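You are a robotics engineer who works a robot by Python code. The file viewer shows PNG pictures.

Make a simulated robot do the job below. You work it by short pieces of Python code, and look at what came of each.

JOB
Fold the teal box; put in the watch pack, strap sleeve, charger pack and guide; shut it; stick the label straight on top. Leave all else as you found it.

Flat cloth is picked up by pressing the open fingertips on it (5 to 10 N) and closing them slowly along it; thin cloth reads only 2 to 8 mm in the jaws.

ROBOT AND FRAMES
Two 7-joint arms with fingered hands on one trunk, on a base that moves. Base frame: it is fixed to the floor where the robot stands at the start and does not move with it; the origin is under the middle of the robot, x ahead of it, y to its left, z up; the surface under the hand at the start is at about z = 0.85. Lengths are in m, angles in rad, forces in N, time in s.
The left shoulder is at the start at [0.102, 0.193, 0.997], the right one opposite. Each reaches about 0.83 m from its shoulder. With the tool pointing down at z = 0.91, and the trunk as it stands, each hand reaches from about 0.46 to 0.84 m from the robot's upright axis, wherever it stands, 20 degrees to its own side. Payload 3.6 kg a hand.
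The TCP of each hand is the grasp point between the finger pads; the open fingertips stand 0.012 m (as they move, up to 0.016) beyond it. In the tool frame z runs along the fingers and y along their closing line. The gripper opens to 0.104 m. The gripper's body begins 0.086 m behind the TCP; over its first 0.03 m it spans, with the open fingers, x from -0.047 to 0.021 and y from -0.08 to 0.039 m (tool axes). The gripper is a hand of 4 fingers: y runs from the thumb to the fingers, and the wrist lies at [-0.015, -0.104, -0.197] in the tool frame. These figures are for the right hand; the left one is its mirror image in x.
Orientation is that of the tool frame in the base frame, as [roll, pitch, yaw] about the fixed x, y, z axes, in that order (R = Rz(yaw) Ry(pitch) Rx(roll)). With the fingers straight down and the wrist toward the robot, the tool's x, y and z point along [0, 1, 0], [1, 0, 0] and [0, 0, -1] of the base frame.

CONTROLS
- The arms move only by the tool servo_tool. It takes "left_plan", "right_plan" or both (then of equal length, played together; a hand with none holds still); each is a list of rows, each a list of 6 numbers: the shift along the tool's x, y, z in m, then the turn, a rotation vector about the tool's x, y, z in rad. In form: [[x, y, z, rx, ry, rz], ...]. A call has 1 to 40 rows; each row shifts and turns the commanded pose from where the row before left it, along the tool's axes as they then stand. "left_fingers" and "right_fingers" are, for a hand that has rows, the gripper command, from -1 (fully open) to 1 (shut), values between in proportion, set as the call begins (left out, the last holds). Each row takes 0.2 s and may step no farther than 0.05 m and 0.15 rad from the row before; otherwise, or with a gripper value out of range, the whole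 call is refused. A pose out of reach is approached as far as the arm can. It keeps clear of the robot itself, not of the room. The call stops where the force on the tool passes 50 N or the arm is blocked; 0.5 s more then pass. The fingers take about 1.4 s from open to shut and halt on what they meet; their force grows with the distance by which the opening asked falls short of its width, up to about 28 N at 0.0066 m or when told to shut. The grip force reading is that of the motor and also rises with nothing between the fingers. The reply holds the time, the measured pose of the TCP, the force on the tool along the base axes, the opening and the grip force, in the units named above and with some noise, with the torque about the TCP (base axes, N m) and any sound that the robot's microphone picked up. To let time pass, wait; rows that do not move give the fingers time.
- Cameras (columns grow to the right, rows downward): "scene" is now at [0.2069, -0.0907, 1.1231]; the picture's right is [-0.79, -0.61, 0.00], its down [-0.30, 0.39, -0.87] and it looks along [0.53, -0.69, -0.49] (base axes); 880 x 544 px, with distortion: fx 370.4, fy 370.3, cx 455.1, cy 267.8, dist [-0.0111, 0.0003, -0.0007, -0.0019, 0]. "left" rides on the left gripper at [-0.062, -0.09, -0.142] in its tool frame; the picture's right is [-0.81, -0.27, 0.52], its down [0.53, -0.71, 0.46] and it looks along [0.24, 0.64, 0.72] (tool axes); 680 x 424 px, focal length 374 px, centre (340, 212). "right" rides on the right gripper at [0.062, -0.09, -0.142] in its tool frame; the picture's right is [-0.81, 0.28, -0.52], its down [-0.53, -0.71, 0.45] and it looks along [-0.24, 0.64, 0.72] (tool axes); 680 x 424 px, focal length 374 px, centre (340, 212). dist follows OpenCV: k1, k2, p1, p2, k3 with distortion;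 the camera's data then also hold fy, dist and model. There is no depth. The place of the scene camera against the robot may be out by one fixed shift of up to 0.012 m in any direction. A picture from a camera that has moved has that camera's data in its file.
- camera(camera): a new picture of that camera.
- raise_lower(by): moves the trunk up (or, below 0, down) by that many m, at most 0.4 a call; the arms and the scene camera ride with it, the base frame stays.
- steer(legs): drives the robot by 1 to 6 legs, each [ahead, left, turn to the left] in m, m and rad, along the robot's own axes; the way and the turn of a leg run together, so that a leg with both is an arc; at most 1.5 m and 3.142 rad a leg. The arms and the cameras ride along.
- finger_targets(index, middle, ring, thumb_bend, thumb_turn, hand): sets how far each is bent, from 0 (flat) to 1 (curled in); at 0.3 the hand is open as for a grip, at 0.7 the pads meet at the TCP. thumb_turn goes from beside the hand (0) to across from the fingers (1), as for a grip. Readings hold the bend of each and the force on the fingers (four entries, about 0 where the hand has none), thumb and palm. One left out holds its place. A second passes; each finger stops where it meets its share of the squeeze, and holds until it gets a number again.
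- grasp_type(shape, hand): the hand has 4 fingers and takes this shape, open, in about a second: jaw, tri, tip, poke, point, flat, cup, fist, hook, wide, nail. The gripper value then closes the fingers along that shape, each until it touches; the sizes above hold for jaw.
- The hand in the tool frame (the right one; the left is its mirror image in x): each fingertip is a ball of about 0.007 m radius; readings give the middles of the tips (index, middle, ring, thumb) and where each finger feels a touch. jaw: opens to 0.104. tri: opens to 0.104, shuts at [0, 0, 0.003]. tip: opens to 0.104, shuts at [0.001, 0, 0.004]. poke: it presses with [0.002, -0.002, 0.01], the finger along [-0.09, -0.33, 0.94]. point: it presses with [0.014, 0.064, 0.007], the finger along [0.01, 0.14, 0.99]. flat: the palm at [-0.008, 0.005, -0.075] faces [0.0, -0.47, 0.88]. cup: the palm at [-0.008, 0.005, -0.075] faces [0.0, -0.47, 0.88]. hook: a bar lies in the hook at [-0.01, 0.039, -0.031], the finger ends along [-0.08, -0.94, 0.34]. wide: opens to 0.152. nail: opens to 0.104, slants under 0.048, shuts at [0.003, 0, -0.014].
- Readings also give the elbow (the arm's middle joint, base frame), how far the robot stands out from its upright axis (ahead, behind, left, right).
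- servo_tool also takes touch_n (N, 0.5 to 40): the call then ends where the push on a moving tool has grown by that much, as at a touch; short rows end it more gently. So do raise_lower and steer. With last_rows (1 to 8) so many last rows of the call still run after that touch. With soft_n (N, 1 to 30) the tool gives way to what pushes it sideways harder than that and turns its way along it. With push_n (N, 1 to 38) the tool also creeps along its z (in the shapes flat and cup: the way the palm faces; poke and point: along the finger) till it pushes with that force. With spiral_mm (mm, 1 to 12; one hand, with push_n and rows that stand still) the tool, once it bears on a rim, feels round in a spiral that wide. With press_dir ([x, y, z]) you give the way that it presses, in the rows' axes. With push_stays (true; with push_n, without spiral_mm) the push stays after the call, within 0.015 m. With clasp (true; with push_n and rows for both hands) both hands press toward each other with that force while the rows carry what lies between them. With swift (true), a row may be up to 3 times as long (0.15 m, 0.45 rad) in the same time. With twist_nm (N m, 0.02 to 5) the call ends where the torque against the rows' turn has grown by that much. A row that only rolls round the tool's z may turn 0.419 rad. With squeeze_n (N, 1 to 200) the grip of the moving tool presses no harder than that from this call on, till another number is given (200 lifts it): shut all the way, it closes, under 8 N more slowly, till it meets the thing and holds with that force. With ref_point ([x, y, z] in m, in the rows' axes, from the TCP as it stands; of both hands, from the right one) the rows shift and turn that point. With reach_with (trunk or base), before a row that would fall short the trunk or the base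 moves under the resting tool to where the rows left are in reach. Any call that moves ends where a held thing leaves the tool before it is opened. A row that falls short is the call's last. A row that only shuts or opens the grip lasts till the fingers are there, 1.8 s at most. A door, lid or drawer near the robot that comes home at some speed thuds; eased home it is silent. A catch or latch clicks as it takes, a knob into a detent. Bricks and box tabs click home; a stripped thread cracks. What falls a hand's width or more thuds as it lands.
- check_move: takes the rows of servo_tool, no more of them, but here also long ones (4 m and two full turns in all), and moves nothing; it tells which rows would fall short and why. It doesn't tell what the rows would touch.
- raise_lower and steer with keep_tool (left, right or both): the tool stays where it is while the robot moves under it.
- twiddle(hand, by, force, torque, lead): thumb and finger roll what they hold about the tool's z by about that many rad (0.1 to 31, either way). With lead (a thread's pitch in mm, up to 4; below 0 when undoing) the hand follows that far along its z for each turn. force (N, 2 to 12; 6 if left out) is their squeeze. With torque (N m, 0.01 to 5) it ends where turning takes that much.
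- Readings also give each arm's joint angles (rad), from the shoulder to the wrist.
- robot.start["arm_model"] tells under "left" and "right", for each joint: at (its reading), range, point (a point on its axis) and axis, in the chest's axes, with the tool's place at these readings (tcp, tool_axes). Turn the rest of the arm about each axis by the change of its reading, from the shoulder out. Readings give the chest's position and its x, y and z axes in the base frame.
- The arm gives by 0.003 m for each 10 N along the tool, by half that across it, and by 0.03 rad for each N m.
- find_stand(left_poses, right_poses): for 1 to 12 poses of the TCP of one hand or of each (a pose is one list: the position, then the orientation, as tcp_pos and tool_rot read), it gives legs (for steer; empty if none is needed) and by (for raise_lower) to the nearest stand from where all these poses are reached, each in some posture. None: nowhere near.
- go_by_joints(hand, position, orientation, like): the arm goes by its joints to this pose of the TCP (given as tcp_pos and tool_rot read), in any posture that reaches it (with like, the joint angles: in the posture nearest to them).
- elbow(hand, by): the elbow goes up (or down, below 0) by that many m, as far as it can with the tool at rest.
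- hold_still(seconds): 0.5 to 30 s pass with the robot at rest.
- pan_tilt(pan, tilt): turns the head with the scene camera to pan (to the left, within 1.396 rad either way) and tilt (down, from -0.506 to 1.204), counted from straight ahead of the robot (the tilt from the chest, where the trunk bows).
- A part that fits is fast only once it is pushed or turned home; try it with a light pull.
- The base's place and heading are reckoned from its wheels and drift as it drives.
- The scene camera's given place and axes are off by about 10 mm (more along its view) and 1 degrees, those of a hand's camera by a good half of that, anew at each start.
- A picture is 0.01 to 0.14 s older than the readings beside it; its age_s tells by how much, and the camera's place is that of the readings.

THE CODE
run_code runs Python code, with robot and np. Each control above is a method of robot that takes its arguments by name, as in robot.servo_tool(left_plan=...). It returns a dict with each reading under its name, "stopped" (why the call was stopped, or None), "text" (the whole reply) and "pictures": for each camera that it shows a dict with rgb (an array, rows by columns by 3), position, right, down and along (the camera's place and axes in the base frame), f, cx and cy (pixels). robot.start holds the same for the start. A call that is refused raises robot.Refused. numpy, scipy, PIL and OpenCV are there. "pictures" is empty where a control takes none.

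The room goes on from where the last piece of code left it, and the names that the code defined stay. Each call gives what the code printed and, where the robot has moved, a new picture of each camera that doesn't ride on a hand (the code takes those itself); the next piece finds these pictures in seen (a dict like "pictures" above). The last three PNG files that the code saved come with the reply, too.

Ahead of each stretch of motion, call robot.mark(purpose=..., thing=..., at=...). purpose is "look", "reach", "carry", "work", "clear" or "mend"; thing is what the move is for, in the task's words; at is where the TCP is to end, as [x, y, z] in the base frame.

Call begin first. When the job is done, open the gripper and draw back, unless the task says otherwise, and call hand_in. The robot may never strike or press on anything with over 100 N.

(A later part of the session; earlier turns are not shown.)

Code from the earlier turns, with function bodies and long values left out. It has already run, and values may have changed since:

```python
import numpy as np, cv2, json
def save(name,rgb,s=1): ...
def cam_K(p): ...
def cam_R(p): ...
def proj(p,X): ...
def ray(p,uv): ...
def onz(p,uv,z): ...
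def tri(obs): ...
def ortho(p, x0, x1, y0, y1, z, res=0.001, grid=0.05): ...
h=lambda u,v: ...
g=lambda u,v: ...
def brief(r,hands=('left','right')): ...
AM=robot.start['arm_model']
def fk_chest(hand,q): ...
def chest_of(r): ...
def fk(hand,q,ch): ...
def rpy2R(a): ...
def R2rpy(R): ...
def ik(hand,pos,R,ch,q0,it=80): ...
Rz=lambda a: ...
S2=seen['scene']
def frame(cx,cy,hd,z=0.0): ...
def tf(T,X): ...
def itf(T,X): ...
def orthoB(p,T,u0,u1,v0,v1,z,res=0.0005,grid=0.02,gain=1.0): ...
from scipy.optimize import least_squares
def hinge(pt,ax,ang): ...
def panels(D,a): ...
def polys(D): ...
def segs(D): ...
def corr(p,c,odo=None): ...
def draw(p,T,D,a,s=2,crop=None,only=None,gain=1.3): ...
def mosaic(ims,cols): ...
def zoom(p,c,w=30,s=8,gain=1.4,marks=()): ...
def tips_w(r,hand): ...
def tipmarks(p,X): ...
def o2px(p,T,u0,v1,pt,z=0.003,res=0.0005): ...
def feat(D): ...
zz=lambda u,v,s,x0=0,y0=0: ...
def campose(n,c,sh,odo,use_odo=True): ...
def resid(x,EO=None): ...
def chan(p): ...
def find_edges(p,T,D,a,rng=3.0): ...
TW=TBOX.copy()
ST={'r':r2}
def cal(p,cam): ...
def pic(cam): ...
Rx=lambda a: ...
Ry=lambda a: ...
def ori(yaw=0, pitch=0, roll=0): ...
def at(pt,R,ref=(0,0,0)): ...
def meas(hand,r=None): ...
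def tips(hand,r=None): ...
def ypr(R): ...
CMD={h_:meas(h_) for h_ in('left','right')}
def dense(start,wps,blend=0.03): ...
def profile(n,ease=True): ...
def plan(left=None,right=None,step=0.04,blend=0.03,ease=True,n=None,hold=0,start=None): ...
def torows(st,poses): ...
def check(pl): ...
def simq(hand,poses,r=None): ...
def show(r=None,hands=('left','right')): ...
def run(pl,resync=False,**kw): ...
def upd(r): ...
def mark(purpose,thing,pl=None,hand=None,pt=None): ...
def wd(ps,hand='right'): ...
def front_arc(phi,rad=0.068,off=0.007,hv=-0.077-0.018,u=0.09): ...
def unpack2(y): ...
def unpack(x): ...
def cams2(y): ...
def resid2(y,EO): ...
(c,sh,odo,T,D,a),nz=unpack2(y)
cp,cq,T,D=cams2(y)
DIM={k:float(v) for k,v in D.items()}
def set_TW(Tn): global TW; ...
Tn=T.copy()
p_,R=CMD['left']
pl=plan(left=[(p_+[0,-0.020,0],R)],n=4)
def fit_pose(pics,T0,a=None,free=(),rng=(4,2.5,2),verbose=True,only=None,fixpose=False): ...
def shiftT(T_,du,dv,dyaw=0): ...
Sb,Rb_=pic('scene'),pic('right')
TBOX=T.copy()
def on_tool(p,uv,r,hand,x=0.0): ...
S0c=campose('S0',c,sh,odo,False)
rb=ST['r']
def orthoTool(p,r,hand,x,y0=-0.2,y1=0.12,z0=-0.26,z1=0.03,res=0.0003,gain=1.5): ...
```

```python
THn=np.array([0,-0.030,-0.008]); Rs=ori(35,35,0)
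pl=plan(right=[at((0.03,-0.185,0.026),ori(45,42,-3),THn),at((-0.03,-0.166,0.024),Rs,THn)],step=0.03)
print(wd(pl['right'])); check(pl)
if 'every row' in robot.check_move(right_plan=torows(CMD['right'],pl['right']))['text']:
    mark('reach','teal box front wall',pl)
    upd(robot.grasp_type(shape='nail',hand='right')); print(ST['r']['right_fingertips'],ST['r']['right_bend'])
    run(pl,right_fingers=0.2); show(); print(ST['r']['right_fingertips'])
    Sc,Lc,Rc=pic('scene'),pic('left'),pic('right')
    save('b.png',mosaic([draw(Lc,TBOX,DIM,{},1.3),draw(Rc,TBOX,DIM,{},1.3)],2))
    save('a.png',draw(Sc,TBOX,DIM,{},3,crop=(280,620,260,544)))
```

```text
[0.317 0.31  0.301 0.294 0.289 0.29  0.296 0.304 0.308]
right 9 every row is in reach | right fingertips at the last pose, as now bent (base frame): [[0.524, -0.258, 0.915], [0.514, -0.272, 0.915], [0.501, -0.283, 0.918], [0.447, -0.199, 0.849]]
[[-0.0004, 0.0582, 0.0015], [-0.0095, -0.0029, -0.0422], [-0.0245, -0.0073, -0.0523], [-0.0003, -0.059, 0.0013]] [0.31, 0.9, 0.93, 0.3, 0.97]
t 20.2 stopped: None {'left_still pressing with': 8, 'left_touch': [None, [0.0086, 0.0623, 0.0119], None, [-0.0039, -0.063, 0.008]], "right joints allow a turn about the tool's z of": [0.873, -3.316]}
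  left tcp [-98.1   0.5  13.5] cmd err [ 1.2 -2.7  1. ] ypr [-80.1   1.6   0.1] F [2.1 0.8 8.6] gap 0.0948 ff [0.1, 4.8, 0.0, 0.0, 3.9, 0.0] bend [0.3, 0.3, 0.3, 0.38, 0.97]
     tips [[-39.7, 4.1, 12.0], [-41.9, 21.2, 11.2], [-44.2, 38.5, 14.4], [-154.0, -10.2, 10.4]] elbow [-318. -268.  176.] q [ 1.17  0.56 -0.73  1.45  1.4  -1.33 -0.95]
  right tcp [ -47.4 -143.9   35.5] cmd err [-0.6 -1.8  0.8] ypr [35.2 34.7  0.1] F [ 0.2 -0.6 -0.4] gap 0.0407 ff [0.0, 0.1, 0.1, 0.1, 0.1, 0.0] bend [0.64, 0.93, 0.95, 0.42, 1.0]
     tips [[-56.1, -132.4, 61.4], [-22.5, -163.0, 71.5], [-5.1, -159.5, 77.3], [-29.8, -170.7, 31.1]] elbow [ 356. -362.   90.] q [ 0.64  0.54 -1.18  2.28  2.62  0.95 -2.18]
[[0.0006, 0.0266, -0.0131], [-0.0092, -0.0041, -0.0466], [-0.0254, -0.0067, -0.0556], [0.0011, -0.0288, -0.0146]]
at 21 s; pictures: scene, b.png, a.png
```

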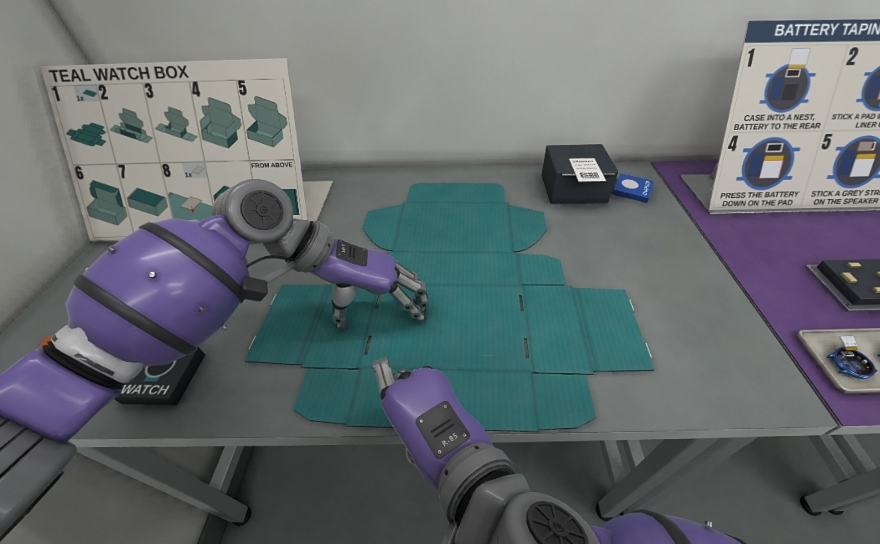

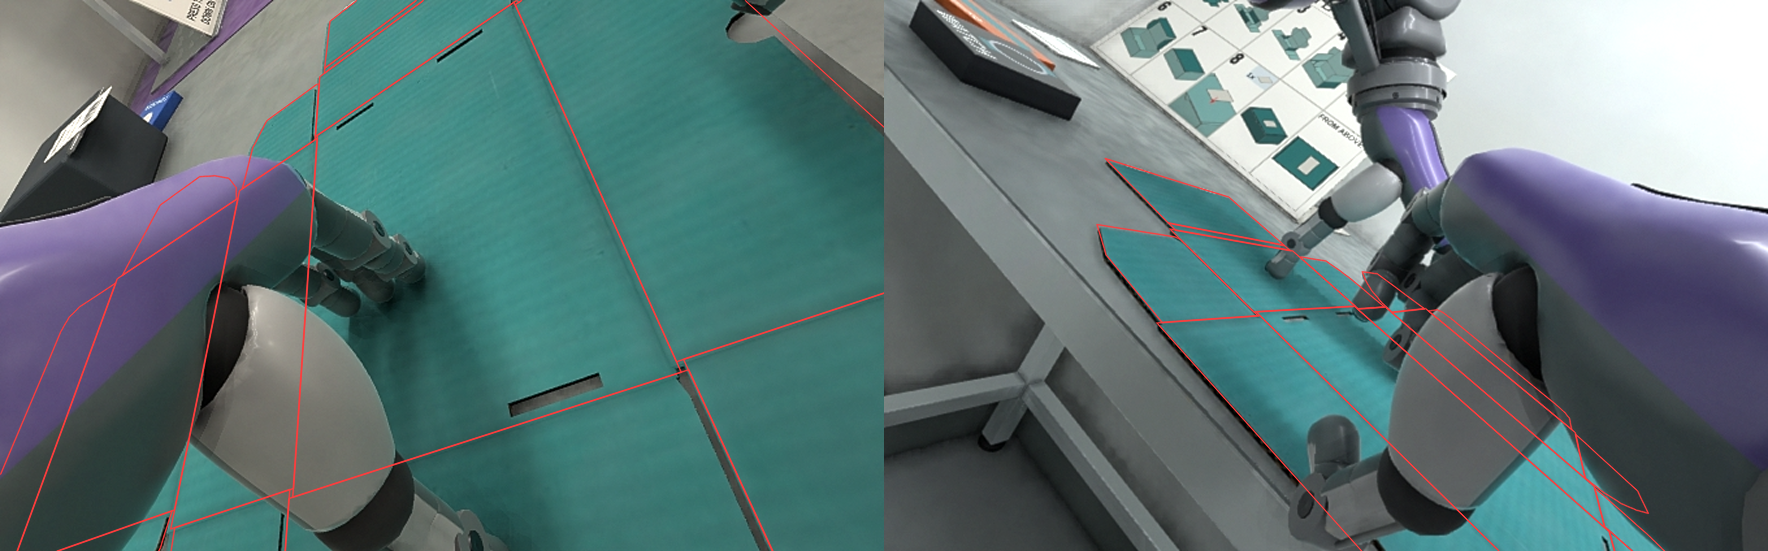

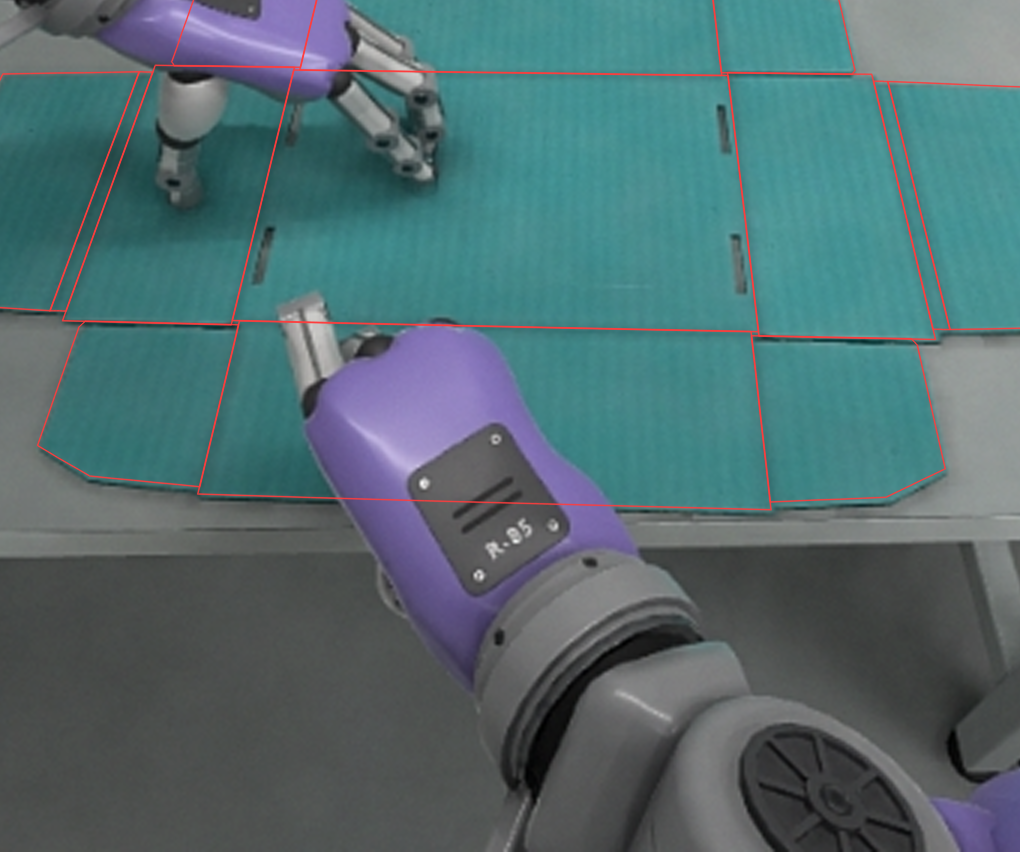

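```python
rc=ST['r']
mk=tipmarks(Rc,tips_w(rc,'right')); print(np.round(mk,1))
save('a.png',zoom(Rc,(370,330),90,6,gain=1.8,marks=mk))
print(on_tool(Rc,[(323.5,383)],rc,'right',0.009)*1000, on_tool(Rc,[(408,378)],rc,'right',0.001)*1000)
print(rc['chest position'],rc['trunk travel left (down, up)'])
```

```text
[[371.5 233.4  14.3]
 [425.6 270.9  18.4]
 [474.6 289.9  19. ]
 [342.2 337.4  17.8]]
[[  9.     -51.2648 -26.6702]] [[  1.     -50.7067 -59.3644]]
[0.3251, 0.0705, 1.221] [-0.443, 0.093]
at 21 s; pictures: a.png
```

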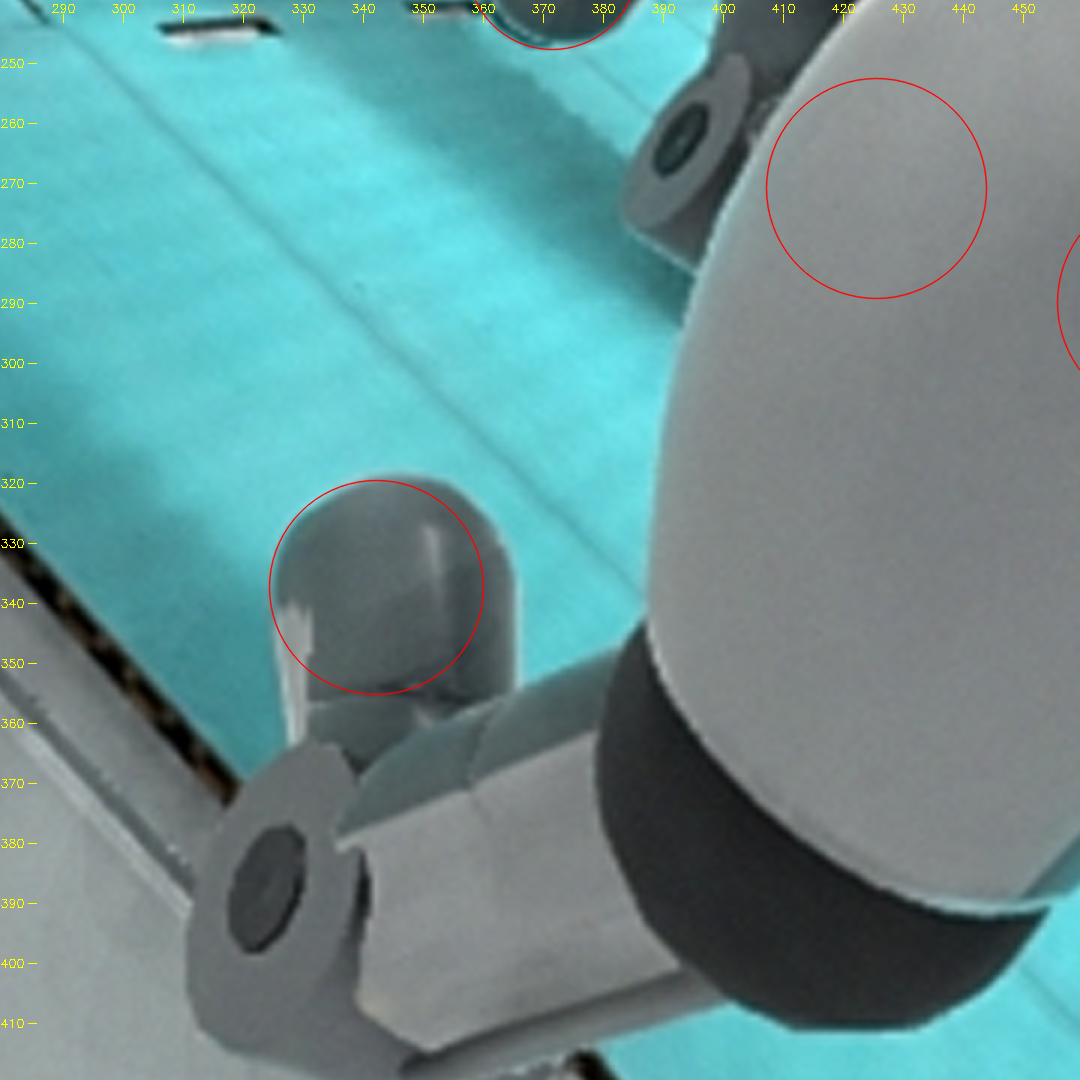

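```python
THn=np.array(rc['right_fingertips'][3]); CMD['right']=meas('right')
for yw in (25,35):
    Rs=ori(yw,9,0)
    pl=plan(right=[at((-0.03,-0.1655,0.0145),Rs,THn)],step=0.025)
    pl2=plan(right=[at((-0.03,-0.1655,0.0145),Rs,THn),at((-0.03,-0.15,0.045),Rs,THn),at((-0.0,-0.11,0.07),ori(55,20),THn),at((0.06,-0.04,0.062),ori(70,20),THn)],step=0.025)
    print(wd(pl2['right'])); check(pl2)
    if 'every row' in robot.check_move(right_plan=torows(CMD['right'],pl2['right']))['text']: break
else: pl=None
if pl:
    print(yw); mark('reach','teal box front wall',pl); run(pl); show()
    Sc,Rc=pic('scene'),pic('right')
    save('b.png',draw(Rc,TBOX,DIM,{},2.2))
```

```text
[0.306 0.305 0.306 0.308 0.312 0.317 0.323 0.326 0.321 0.318 0.315 0.315 0.315 0.317 0.32  0.326 0.339 0.359 0.382 0.399 0.407]
right 21 right hand would fall short: row 8, 9, 10, 11, 12, 13, 14, 15, 16, 17, 18, 19, 20, 21 (row 8: the arm would meet the robot's body; short by 0.005 m and 0.017 rad; another posture of the arm reaches the last pose; with reach_with the robot looks for a place from which the rows are in reach) | right fingertips at the last pose, as now bent (base frame): [[0.456, -0.362, 0.929], [0.414, -0.368, 0.95], [0.407, -0.383, 0.957], [0.403, -0.357, 0.912]]
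[0.306 0.305 0.306 0.309 0.313 0.319 0.325 0.323 0.319 0.318 0.318 0.321 0.325 0.338 0.358 0.382 0.399 0.407]
right 18 right hand would fall short: row 5, 6, 7, 8 (row 5: joint 5 at its end (1 is at the shoulder); short by 0.005 m and 0.07 rad; another posture of the arm reaches the last pose; with reach_with the robot looks for a place from which the rows are in reach) | right fingertips at the last pose, as now bent (base frame): [[0.456, -0.362, 0.929], [0.415, -0.368, 0.95], [0.407, -0.383, 0.957], [0.403, -0.357, 0.912]]
at 24 s; pictures: scene
```

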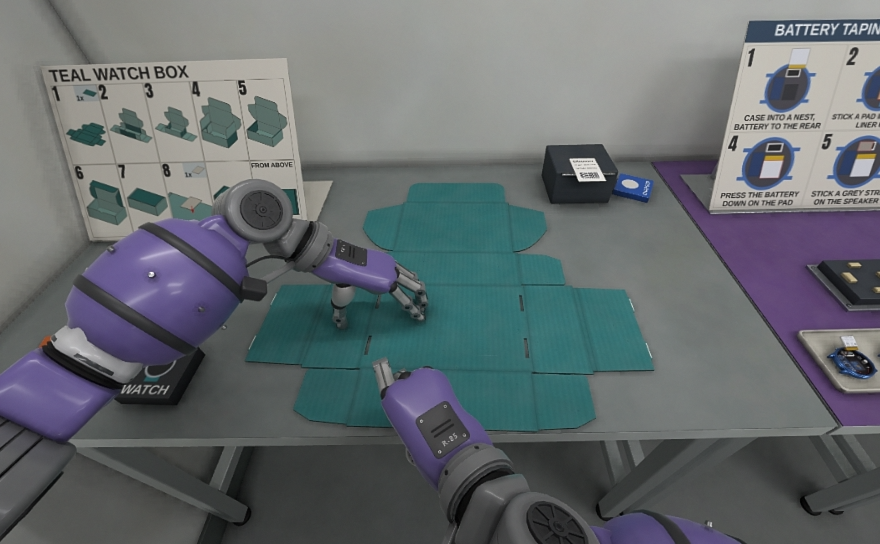

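```python
def manifold(hand,pose,r=None,q0=None,n=70,dq=0.08):
    r=r or ST['r']; ch=chest_of(r); p_,R=tf(TW,pose[0]),TW[:3,:3]@pose[1]
    rg=AM[hand]['range']; AM[hand]['range']=[[-9,9]]*3+[[0.03,2.6]]+[[-9,9]]*3
    try:
        q,e,pts=ik(hand,p_,R,ch,r[hand+'_joint angles'] if q0 is None else q0,200); out=[]
        for sg in(-1,1):
            qq=q.copy(); prev=None; part=[]
            for k in range(n):
                pp,Rq,pts,axs=fk(hand,qq,ch); J=np.r_[np.cross(axs,pp-pts).T,axs.T]; nv=np.linalg.svd(J)[2][-1]
                if prev is None: nv*=sg*np.sign(nv[2])
                elif nv@prev<0: nv=-nv
                prev=nv; qq,e,pts=ik(hand,p_,R,ch,qq+dq*nv); part.append((qq,e,itf(TW,pts[3])))
            out=part[::-1] if sg<0 else out+part
    finally: AM[hand]['range']=rg
    return out
for o_ in[(35,9,0),(45,9,0)]:
    print(o_)
    for q,e,el in manifold('right',at((-0.03,-0.1655,0.0145),ori(*o_),THn),n=30)[::4]: print(q.round(2),round(e,4),el.round(2))
for yw in (40,45,50):
    Rs=ori(yw,9,0)
    pl2=plan(right=[at((-0.03,-0.1655,0.0145),Rs,THn),at((-0.03,-0.15,0.045),ori(yw+5,12),THn),at((-0.0,-0.11,0.07),ori(65,25),THn),at((0.06,-0.04,0.062),ori(80,30),THn)],step=0.025)
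    print(yw); check(pl2)
print(ST['r']['right_joint angles'])
```

```text
(35, 9, 0)
[ 2.15  0.08 -2.42  2.19  3.37  1.12 -0.93] 0.0 [ 0.21 -0.13  0.39]
[ 2.01  0.21 -2.29  2.19  3.37  1.17 -1.15] 0.0 [ 0.25 -0.13  0.35]
[ 1.86  0.32 -2.14  2.19  3.36  1.21 -1.35] 0.0 [ 0.28 -0.14  0.31]
[ 1.69  0.4  -1.97  2.19  3.34  1.25 -1.55] 0.0 [ 0.31 -0.16  0.26]
[ 1.52  0.46 -1.79  2.19  3.32  1.28 -1.74] 0.0 [ 0.32 -0.18  0.22]
[ 1.33  0.48 -1.61  2.19  3.29  1.31 -1.92] 0.0 [ 0.33 -0.21  0.18]
[ 1.15  0.47 -1.43  2.19  3.26  1.34 -2.1 ] 0.0 [ 0.33 -0.24  0.15]
[ 0.97  0.43 -1.25  2.19  3.22  1.35 -2.28] 0.0 [ 0.32 -0.28  0.12]
[ 0.75  0.34 -1.03  2.19  3.17  1.37 -2.52] 0.0 [ 0.3  -0.33  0.08]
[ 0.59  0.23 -0.88  2.19  3.12  1.37 -2.72] 0.0 [ 0.27 -0.37  0.06]
[ 0.45  0.1  -0.74  2.19  3.08  1.36 -2.93] 0.0 [ 0.24 -0.41  0.05]
[ 0.33 -0.05 -0.62  2.19  3.03  1.34 -3.15] 0.0 [ 0.19 -0.45  0.05]
[ 0.22 -0.22 -0.51  2.19  2.99  1.31 -3.37] 0.0 [ 0.14 -0.48  0.06]
[ 0.13 -0.4  -0.42  2.19  2.96  1.28 -3.59] 0.0 [ 0.09 -0.51  0.08]
[ 0.04 -0.59 -0.34  2.19  2.93  1.23 -3.81] 0.0 [ 0.05 -0.52  0.12]
(45, 9, 0)
[ 2.19  0.09 -2.47  2.18  3.25  0.96 -0.97] 0.0 [ 0.22 -0.13  0.4 ]
[ 2.07  0.23 -2.34  2.18  3.29  0.99 -1.2 ] 0.0 [ 0.26 -0.13  0.37]
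[ 1.93  0.34 -2.2   2.18  3.33  1.02 -1.41] 0.0 [ 0.29 -0.14  0.33]
[ 1.77  0.43 -2.04  2.18  3.35  1.05 -1.62] 0.0 [ 0.31 -0.15  0.29]
[ 1.61  0.49 -1.86  2.18  3.37  1.09 -1.81] 0.0 [ 0.33 -0.17  0.25]
[ 1.43  0.52 -1.68  2.18  3.37  1.13 -2.  ] 0.0 [ 0.34 -0.2   0.21]
[ 1.25  0.52 -1.49  2.18  3.37  1.17 -2.18] 0.0 [ 0.34 -0.23  0.17]
[ 1.06  0.49 -1.31  2.18  3.37  1.21 -2.36] 0.0 [ 0.34 -0.26  0.14]
[ 0.85  0.42 -1.08  2.18  3.34  1.25 -2.59] 0.0 [ 0.32 -0.3   0.1 ]
[ 0.69  0.32 -0.92  2.18  3.32  1.29 -2.79] 0.0 [ 0.3  -0.34  0.07]
[ 0.54  0.2  -0.77  2.18  3.28  1.32 -2.99] 0.0 [ 0.26 -0.38  0.06]
[ 0.42  0.05 -0.64  2.18  3.24  1.35 -3.2 ] 0.0 [ 0.22 -0.42  0.05]
[ 0.31 -0.12 -0.52  2.18  3.19  1.36 -3.42] 0.0 [ 0.17 -0.46  0.05]
[ 0.22 -0.3  -0.41  2.18  3.14  1.37 -3.64] 0.0 [ 0.12 -0.48  0.07]
[ 0.14 -0.49 -0.32  2.18  3.09  1.36 -3.86] 0.0 [ 0.07 -0.5   0.09]
40
right 19 right hand would fall short: row 5, 6, 7, 8 (row 5: joint 5 at its end (1 is at the shoulder); short by 0.004 m and 0.07 rad; another posture of the arm reaches the last pose; with reach_with the robot looks for a place from which the rows are in reach) | right fingertips at the last pose, as now bent (base frame): [[0.452, -0.353, 0.938], [0.409, -0.366, 0.952], [0.404, -0.383, 0.957], [0.403, -0.357, 0.912]]
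45
right 18 right hand would fall short: row 4, 5, 6, 7, 8 (row 4: joint 5 at its end (1 is at the shoulder); short by 0.004 m and 0.052 rad; another posture of the arm reaches the last pose; with reach_with the robot looks for a place from which the rows are in reach) | right fingertips at the last pose, as now bent (base frame): [[0.452, -0.353, 0.938], [0.409, -0.366, 0.952], [0.404, -0.382, 0.957], [0.403, -0.357, 0.912]]
50
right 18 right hand would fall short: row 5, 6, 7, 8 (row 5: joint 5 at its end (1 is at the shoulder); short by 0.004 m and 0.07 rad; another posture of the arm reaches the last pose; with reach_with the robot looks for a place from which the rows are in reach) | right fingertips at the last pose, as now bent (base frame): [[0.452, -0.353, 0.938], [0.409, -0.366, 0.952], [0.404, -0.382, 0.957], [0.403, -0.357, 0.911]]
[0.644, 0.539, -1.182, 2.279, 2.625, 0.948, -2.176]
at 27 s; pictures: scene
```

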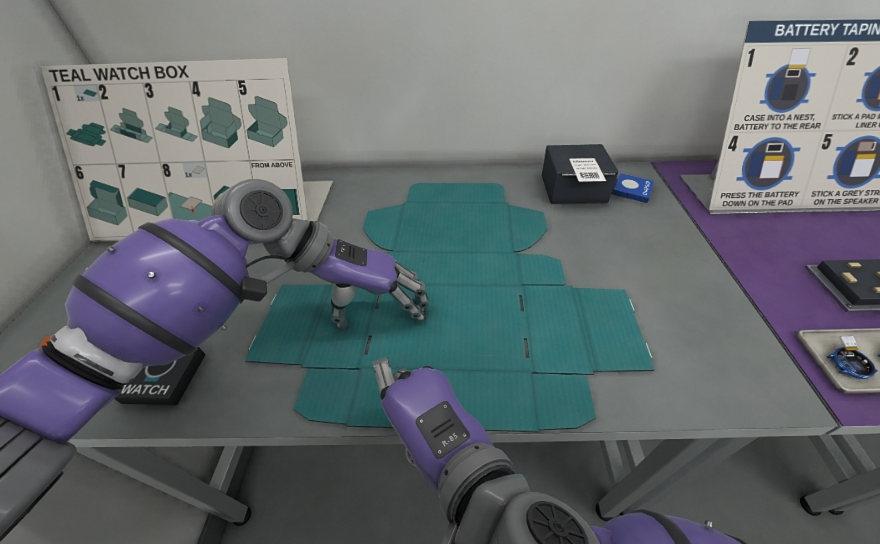

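```python
pl=None
for yw,pt in ((35,22),(35,25),(35,28)):
    Rs=ori(yw,pt,0)
    pl2=plan(right=[at((-0.03,-0.167,0.0125),Rs,THn),at((-0.03,-0.15,0.045),ori(yw+5,pt+2),THn),at((-0.0,-0.11,0.07),ori(55,30),THn),at((0.06,-0.04,0.062),ori(70,30),THn)],step=0.02)
    tx=robot.check_move(right_plan=torows(CMD['right'],pl2['right']))['text']; print(yw,pt,tx[:150])
    if 'every row' in tx: pl=plan(right=[at((-0.03,-0.167,0.0125),Rs,THn)],step=0.02); break
if pl:
    mark('reach','teal box front wall',pl); run(pl); show()
    Sc,Rc=pic('scene'),pic('right')
    save('b.png',draw(Rc,TBOX,DIM,{},2.2,gain=1.5))
```

```text
35 22 right hand would fall short: row 5, 6 (row 5: joint 5 at its end (1 is at the shoulder); short by 0.01 m and 0.035 rad; another posture of the arm rea
35 25 right hand would fall short: row 5 (row 5: joint 5 at its end (1 is at the shoulder); short by 0.015 m and 0.052 rad; another posture of the arm reach
35 28 every row is in reach
right fingertips at the last pose, as now bent (base frame): [[0.452, -0.362, 0.938], [0.408, -0.367, 0.952], [0.399, -0.382, 0.
t 30.5 stopped: None {'left_still pressing with': 8, 'left_touch': [None, [0.0092, 0.0623, 0.0111], None, [-0.0037, -0.0628, 0.0074]], "right joints allow a turn about the tool's z of": [1.047, -0.175]}
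  left tcp [-99.6   0.6  12.5] cmd err [-0.2 -2.6  0. ] ypr [-80.1   1.4   0.1] F [-0.8  0.2  7.3] gap 0.0932 ff [0.1, 5.2, 0.0, 0.0, 2.8, 0.0] bend [0.3, 0.3, 0.3, 0.38, 0.97]
     tips [[-41.2, 4.2, 10.8], [-43.3, 21.3, 10.0], [-45.6, 38.5, 13.2], [-154.7, -9.6, 10.4]] elbow [-322. -270.  177.] q [ 1.17  0.56 -0.73  1.44  1.39 -1.33 -0.95]
  right tcp [ -46.3 -137.9   13.5] cmd err [1.4 2.  0.4] ypr [34.8 28.3 -0.2] F [-0.3  0.4 -0.3] gap 0.0407 ff [0.0, 0.0, 0.1, 0.0, 0.0, 0.1] bend [0.64, 0.93, 0.95, 0.42, 1.0]
     tips [[-56.6, -124.1, 37.6], [-24.1, -153.8, 52.6], [-7.1, -149.9, 59.4], [-28.7, -165.0, 12.7]] elbow [ 350. -352.   90.] q [ 0.68  0.51 -1.18  2.23  2.76  1.01 -2.24]
at 31 s; pictures: scene, b.png
```

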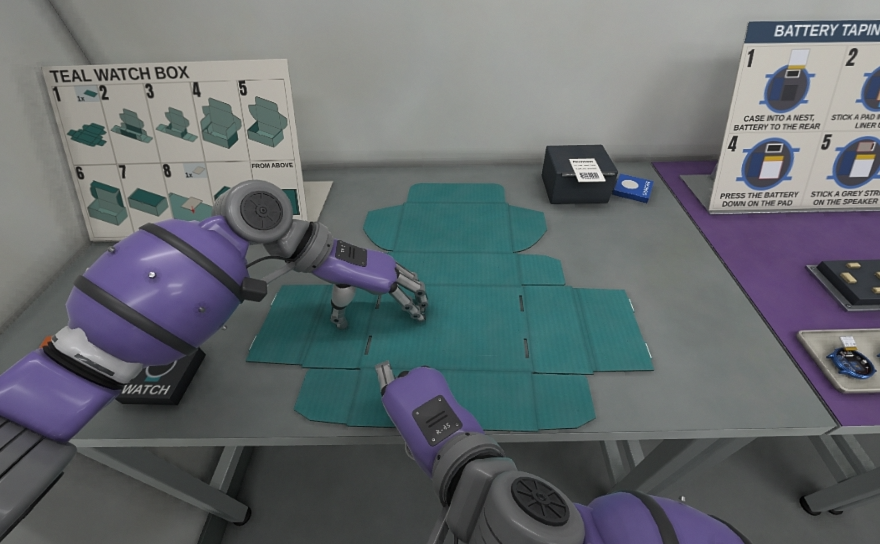

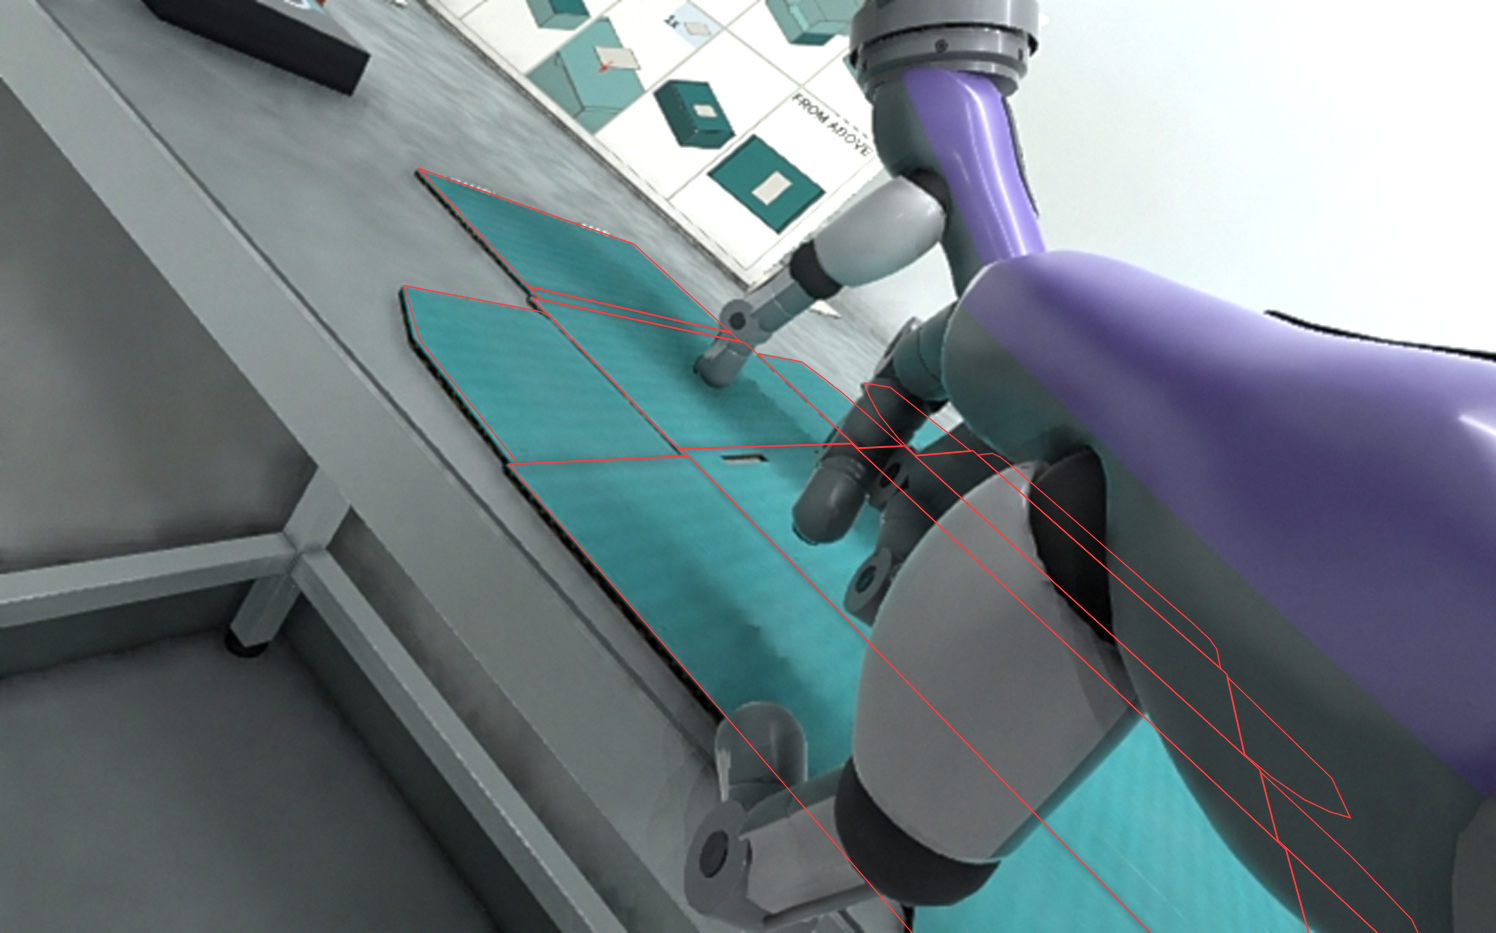

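```python
CMD['right']=meas('right'); p_,R=CMD['right']
pl=plan(right=[(p_+[0,-0.0005,-0.008],R)],step=0.0015,ease=False)
mark('reach','teal box front wall',pl); run(pl,touch_n=1.2,resync=True); show(hands=['right'])
print(ST['r']['text'][:300])
Rc=pic('right'); save('a.png',zoom(Rc,(335,340),60,6,gain=1.7))
```

```text
t 33.4 stopped: stopped in row 6 (right hand): the force on the tool changed by as much as was asked; the commanded pose now lies on the row's line, as far along as the tool got {'left_still pressing with': 8, 'left_touch': [None, [0.009, 0.0619, 0.0118], None, [-0.0037, -0.0617, 0.0079]], 'right_touch': [None, None, None, [-0.0027, -0.0278, -0.0072]], "right joints allow a turn about the tool's z of": [1.047, -0.175], 'stopped in row 6 (right hand)': "the force on the tool changed by as much as was asked; the commanded pose now lies on the row's line, as far along as the tool got"}
  right tcp [ -47.6 -139.9    7.2] cmd err [0. 0. 0.] ypr [34.8 28.3 -0.1] F [-0.2  0.   0.8] gap 0.0407 ff [0.0, 0.1, 0.0, 0.0, 0.6, 0.0] bend [0.64, 0.93, 0.95, 0.42, 1.0]
     tips [[-58.0, -126.2, 31.3], [-25.4, -155.8, 46.3], [-8.4, -151.9, 53.0], [-30.1, -167.0, 6.4]] elbow [ 349. -354.   88.] q [ 0.67  0.51 -1.18  2.22  2.74  1.   -2.23]
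time_s: 33.4
left_tcp_pos: [0.57, -0.3572, 0.8626]
left_tool_rot: [3.118, -0.002, -1.15]
left_ft_force: [1.4, 0.3, 7.9]
left_still pressing with: 8
left_wrist_torque: [-0.07, 0.13, 0.01]
left_finger_gap: 0.0933
left_grip_force: 0.1
left_shape: jaw
left_bend: [0.3, 0.3, 0.3, 0.38, 0.97]
left_finger f
at 34 s; pictures: scene, a.png
```

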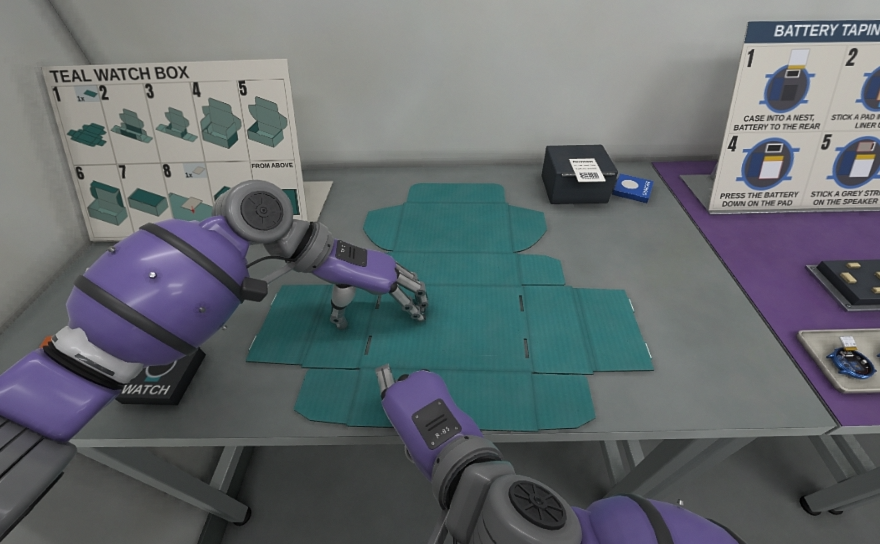

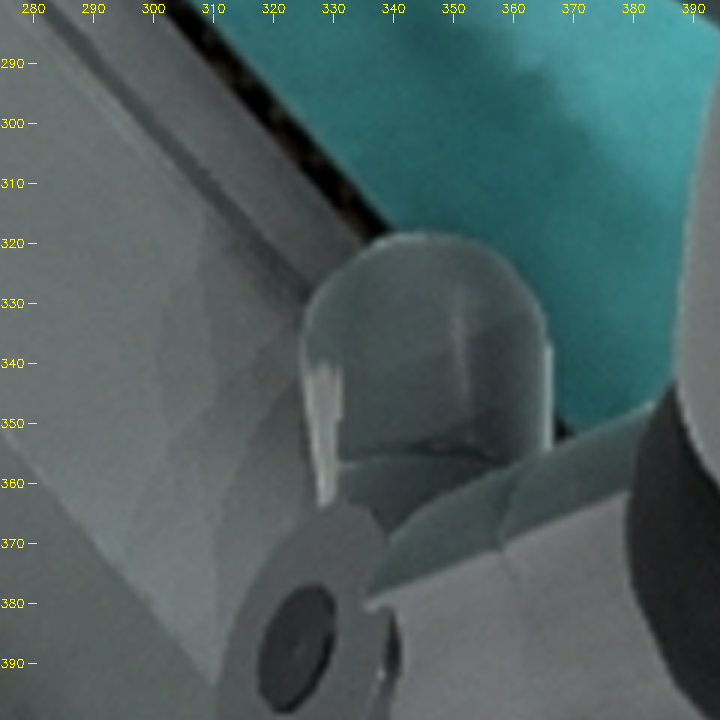

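```python
def touches(hand,r=None):
    r=r or ST['r']; p_,R=meas(hand,r)
    return [None if t is None else ((p_+R@np.array(t))*1000).round(1).tolist() for t in r.get(hand+'_touch',[])]
p_,R=CMD['right']
pl=plan(right=[(p_+[0,0.002,-0.0005],R),(p_+[0,0.016,-0.0005],R)],step=0.002,ease=False,blend=0)
mark('work','teal box front wall',pl); run(pl,touch_n=3,resync=True); show(hands=['right']); print(touches('right'))
Rc=pic('right'); save('a.png',zoom(Rc,(335,330),70,6,gain=1.7))
```

```text
t 35.3 stopped: stopped in row 2 (right hand): the force on the tool changed by as much as was asked; the commanded pose now lies on the row's line, as far along as the tool got {'left_still pressing with': 8, 'left_touch': [None, [0.0089, 0.0621, 0.0103], None, [-0.0036, -0.0612, 0.0078]], 'right_touch': [None, None, None, [-0.0028, -0.0274, -0.0075]], "right joints allow a turn about the tool's z of": [1.047, -0.175], 'stopped in row 2 (right hand)': "the force on the tool changed by as much as was asked; the commanded pose now lies on the row's line, as far along as the tool got"}
  right tcp [ -47.7 -139.9    7. ] cmd err [0. 0. 0.] ypr [34.7 28.1 -0.1] F [-0.6 -1.9  1.9] gap 0.0407 ff [0.1, 0.0, 0.0, 0.0, 1.9, 0.0] bend [0.64, 0.93, 0.95, 0.42, 1.0]
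     tips [[-58.1, -126.0, 31.1], [-25.6, -155.7, 46.2], [-8.6, -151.9, 52.9], [-30.2, -167.0, 6.3]] elbow [ 349. -354.   88.] q [ 0.67  0.51 -1.18  2.21  2.74  1.   -2.23]
[None, None, None, [-29.6, -161.1, 0.7]]
at 36 s; pictures: scene, a.png
```

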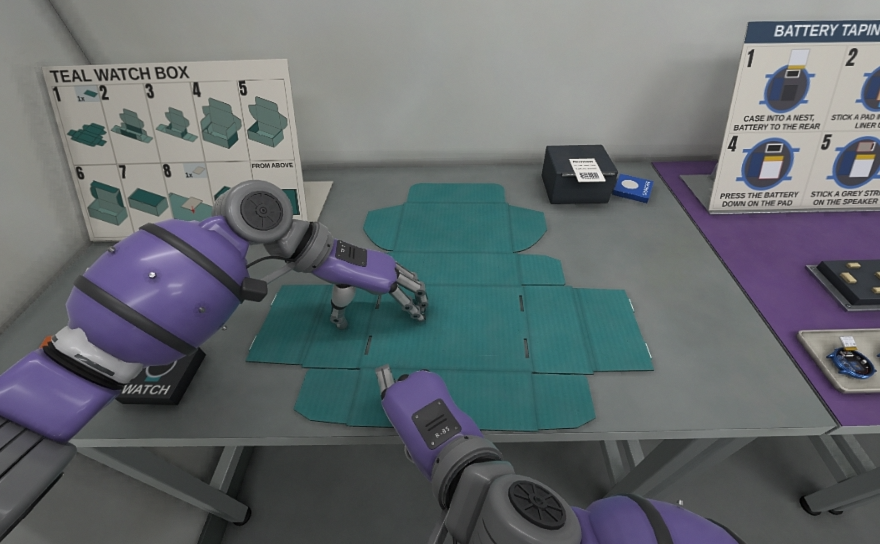

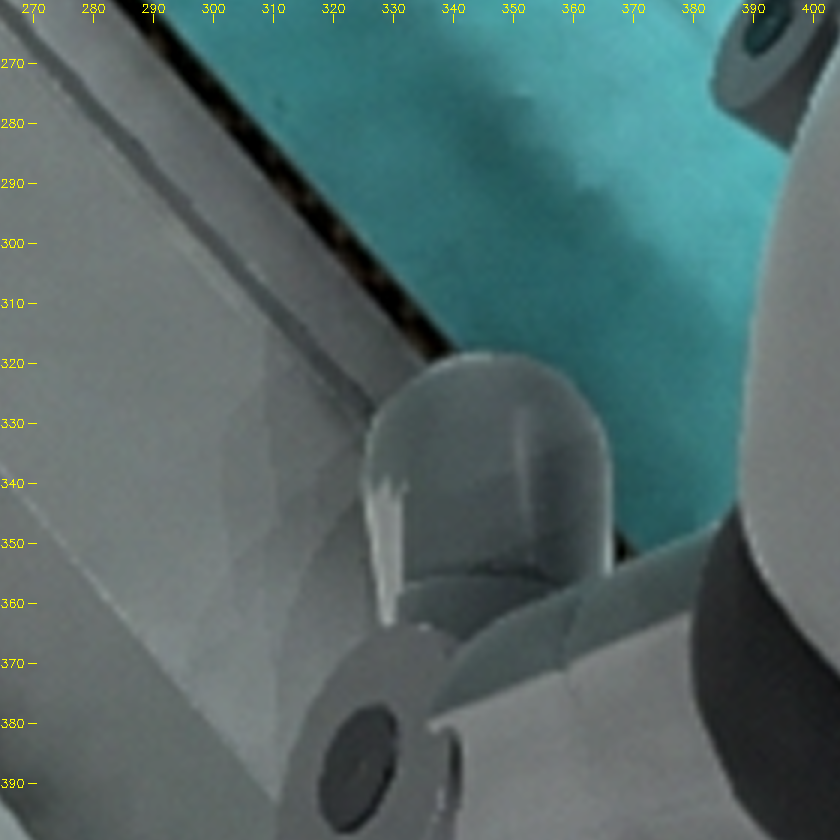

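```python
p_,R=CMD['right']
pl=plan(right=[(p_+[0,0.002,0.0003],R),(p_+[0,0.013,0.0003],R)],step=0.0018,ease=False,blend=0)
mark('work','teal box front wall',pl); run(pl,touch_n=4,resync=True); show(hands=['right']); print(touches('right'))
Rc=pic('right'); save('a.png',zoom(Rc,(335,330),70,6,gain=1.7))
```

```text
t 37.5 stopped: stopped in row 4 (right hand): the force on the tool changed by as much as was asked; the commanded pose now lies on the row's line, as far along as the tool got {'left_still pressing with': 8, 'left_touch': [None, [0.0087, 0.0631, 0.0122], None, [-0.0039, -0.0623, 0.0088]], 'right_touch': [None, None, None, [-0.0028, -0.0291, -0.0074]], "right joints allow a turn about the tool's z of": [1.047, -0.175], 'stopped in row 4 (right hand)': "the force on the tool changed by as much as was asked; the commanded pose now lies on the row's line, as far along as the tool got"}
  right tcp [ -46.8 -139.9    6.6] cmd err [0. 0. 0.] ypr [34.6 28.1  0.1] F [-0.4 -2.6  1.9] gap 0.0406 ff [0.0, 0.0, 0.0, 0.0, 3.4, 0.0] bend [0.64, 0.93, 0.95, 0.42, 1.0]
     tips [[-57.1, -126.0, 30.7], [-24.7, -155.7, 45.8], [-7.6, -151.8, 52.5], [-29.6, -167.2, 7.1]] elbow [ 347. -357.   90.] q [ 0.68  0.51 -1.18  2.22  2.75  1.   -2.22]
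[None, None, None, [-27.9, -162.3, -0.6]]
at 38 s; pictures: scene, a.png
```

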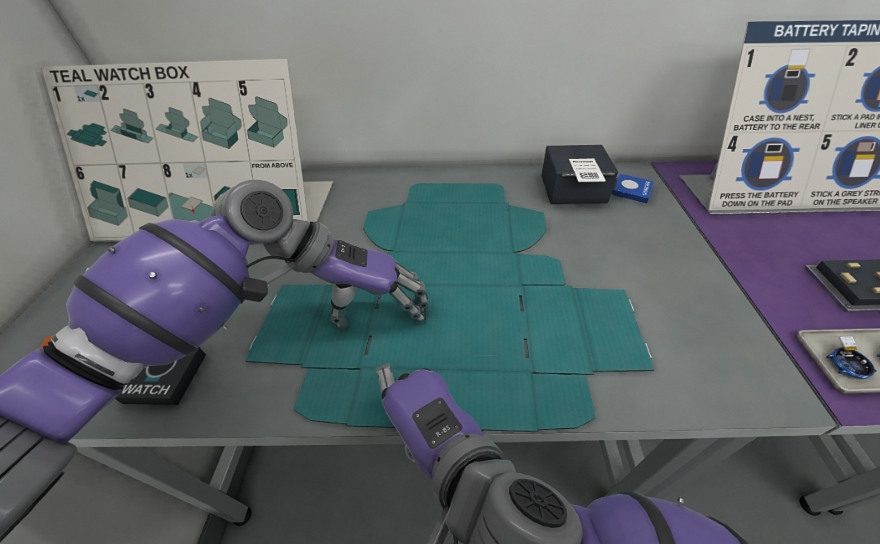

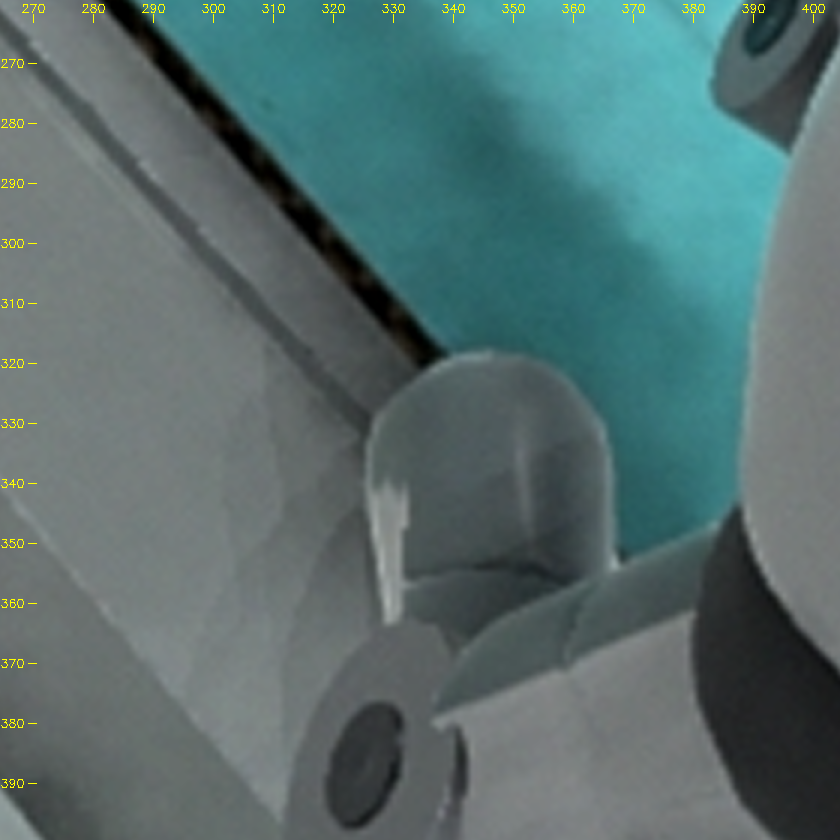

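```python
p_,R=CMD['right']
pl=plan(right=[(p_+[0,-0.0005,0.0012],R),(p_+[0,0.001,0.0024],R),(p_+[0,0.012,0.0024],R)],step=0.0015,ease=False,blend=0)
mark('work','teal box front wall',pl); run(pl,touch_n=3,resync=True); show(hands=['right']); print(touches('right'))
Rc=pic('right'); save('a.png',zoom(Rc,(335,330),70,6,gain=1.7))
```

```text
t 40.4 stopped: stopped in row 8 (right hand): the force on the tool changed by as much as was asked; the commanded pose now lies on the row's line, as far along as the tool got {'left_still pressing with': 8, 'left_touch': [None, [0.0089, 0.062, 0.0125], None, [-0.0039, -0.0626, 0.008]], 'right_touch': [None, None, None, [-0.0029, -0.027, -0.007]], "right joints allow a turn about the tool's z of": [1.047, -0.175], 'stopped in row 8 (right hand)': "the force on the tool changed by as much as was asked; the commanded pose now lies on the row's line, as far along as the tool got"}
  right tcp [ -47.3 -133.2   10.1] cmd err [0. 0. 0.] ypr [34.6 28.1 -0.1] F [-0.3 -0.8  1.5] gap 0.0407 ff [0.0, 0.1, 0.1, 0.0, 1.9, 0.0] bend [0.64, 0.93, 0.95, 0.42, 1.0]
     tips [[-57.7, -119.3, 34.2], [-25.3, -149.0, 49.3], [-8.3, -145.2, 56.0], [-30.2, -160.5, 10.6]] elbow [ 347. -350.   92.] q [ 0.7   0.51 -1.18  2.21  2.77  1.   -2.23]
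[None, None, None, [-29.5, -153.8, 3.6]]
at 41 s; pictures: scene, a.png
```

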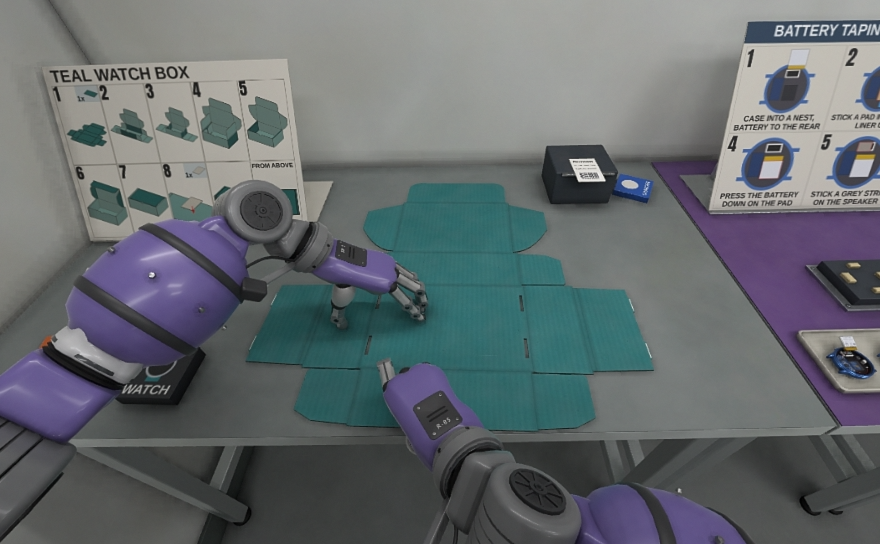

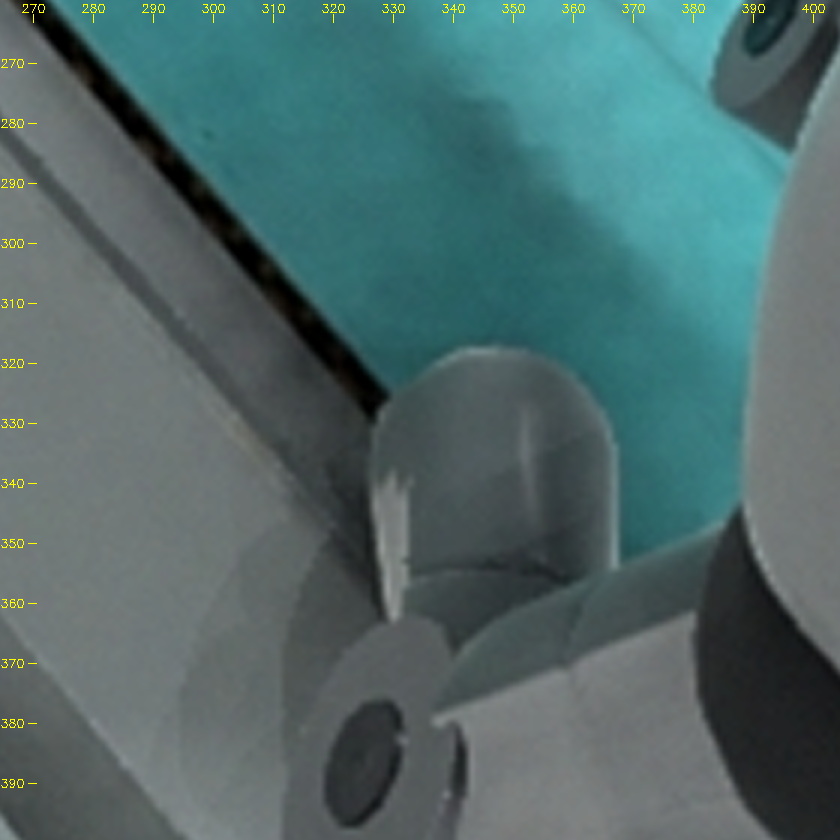

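```python
THm=np.array([0.0005,-0.043,-0.003]); p_,R=CMD['right']
for yw,pt in ((15,36),(22,34),(28,32),(35,30)):
    Rs=ori(yw,pt,0)
    w0=(p_+[0,-0.004,0.018],R)
    pl2=plan(right=[w0,at((-0.03,-0.164,0.018),Rs,THm),at((-0.03,-0.164,0.009),Rs,THm),at((-0.03,-0.15,0.045),ori(yw+8,pt+2),THm),at((-0.0,-0.11,0.07),ori(55,36),THm),at((0.06,-0.04,0.062),ori(70,36),THm)],step=0.02,blend=0)
    tx=robot.check_move(right_plan=torows(CMD['right'],pl2['right']))['text']; print(yw,pt,tx[:170])
    if 'every row' in tx: break
mark('mend','teal box front wall',pt=at((-0.03,-0.164,0.018),Rs,THm)[0])
run(plan(right=[w0],n=2))
run(plan(right=[at((-0.03,-0.164,0.020),Rs,THm)],n=4),right_fingers=-0.3); show(hands=['right']); print(ST['r']['right_fingertips'])
Rc=pic('right'); rc=ST['r']; save('a.png',zoom(Rc,(335,350),75,6,gain=1.7,marks=tipmarks(Rc,tips_w(rc,'right'))))
```

```text
15 36 every row is in reach
right fingertips at the last pose, as now bent (base frame): [[0.455, -0.361, 0.96], [0.409, -0.367, 0.969], [0.401, -0.382, 0.974], [0.409, -0.357,
t 45.6 stopped: None {'left_still pressing with': 8, 'left_touch': [None, [0.009, 0.0618, 0.0126], None, [-0.0047, -0.0617, 0.0081]], "right joints allow a turn about the tool's z of": [0.698, -0.698]}
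  right tcp [ -38.  -128.3   42.4] cmd err [ 1.   0.3 -0.4] ypr [15.2 36.2 -0. ] F [ 0.   1.2 -0.2] gap 0.0666 ff [0.0, 0.1, 0.1, 0.0, 0.0, 0.0] bend [0.45, 0.93, 0.95, 0.41, 1.0]
     tips [[-45.7, -96.8, 67.4], [-21.0, -155.6, 77.6], [-3.4, -158.5, 83.3], [-28.7, -159.5, 18.0]] elbow [ 300. -390.   62.] q [ 0.54  0.34 -1.17  2.21  2.31  1.23 -2.09]
[[-0.0008, 0.0409, -0.001], [-0.0092, -0.0041, -0.0466], [-0.0254, -0.0067, -0.0556], [-0.0008, -0.0407, 0.0005]]
at 46 s; pictures: scene, a.png
```

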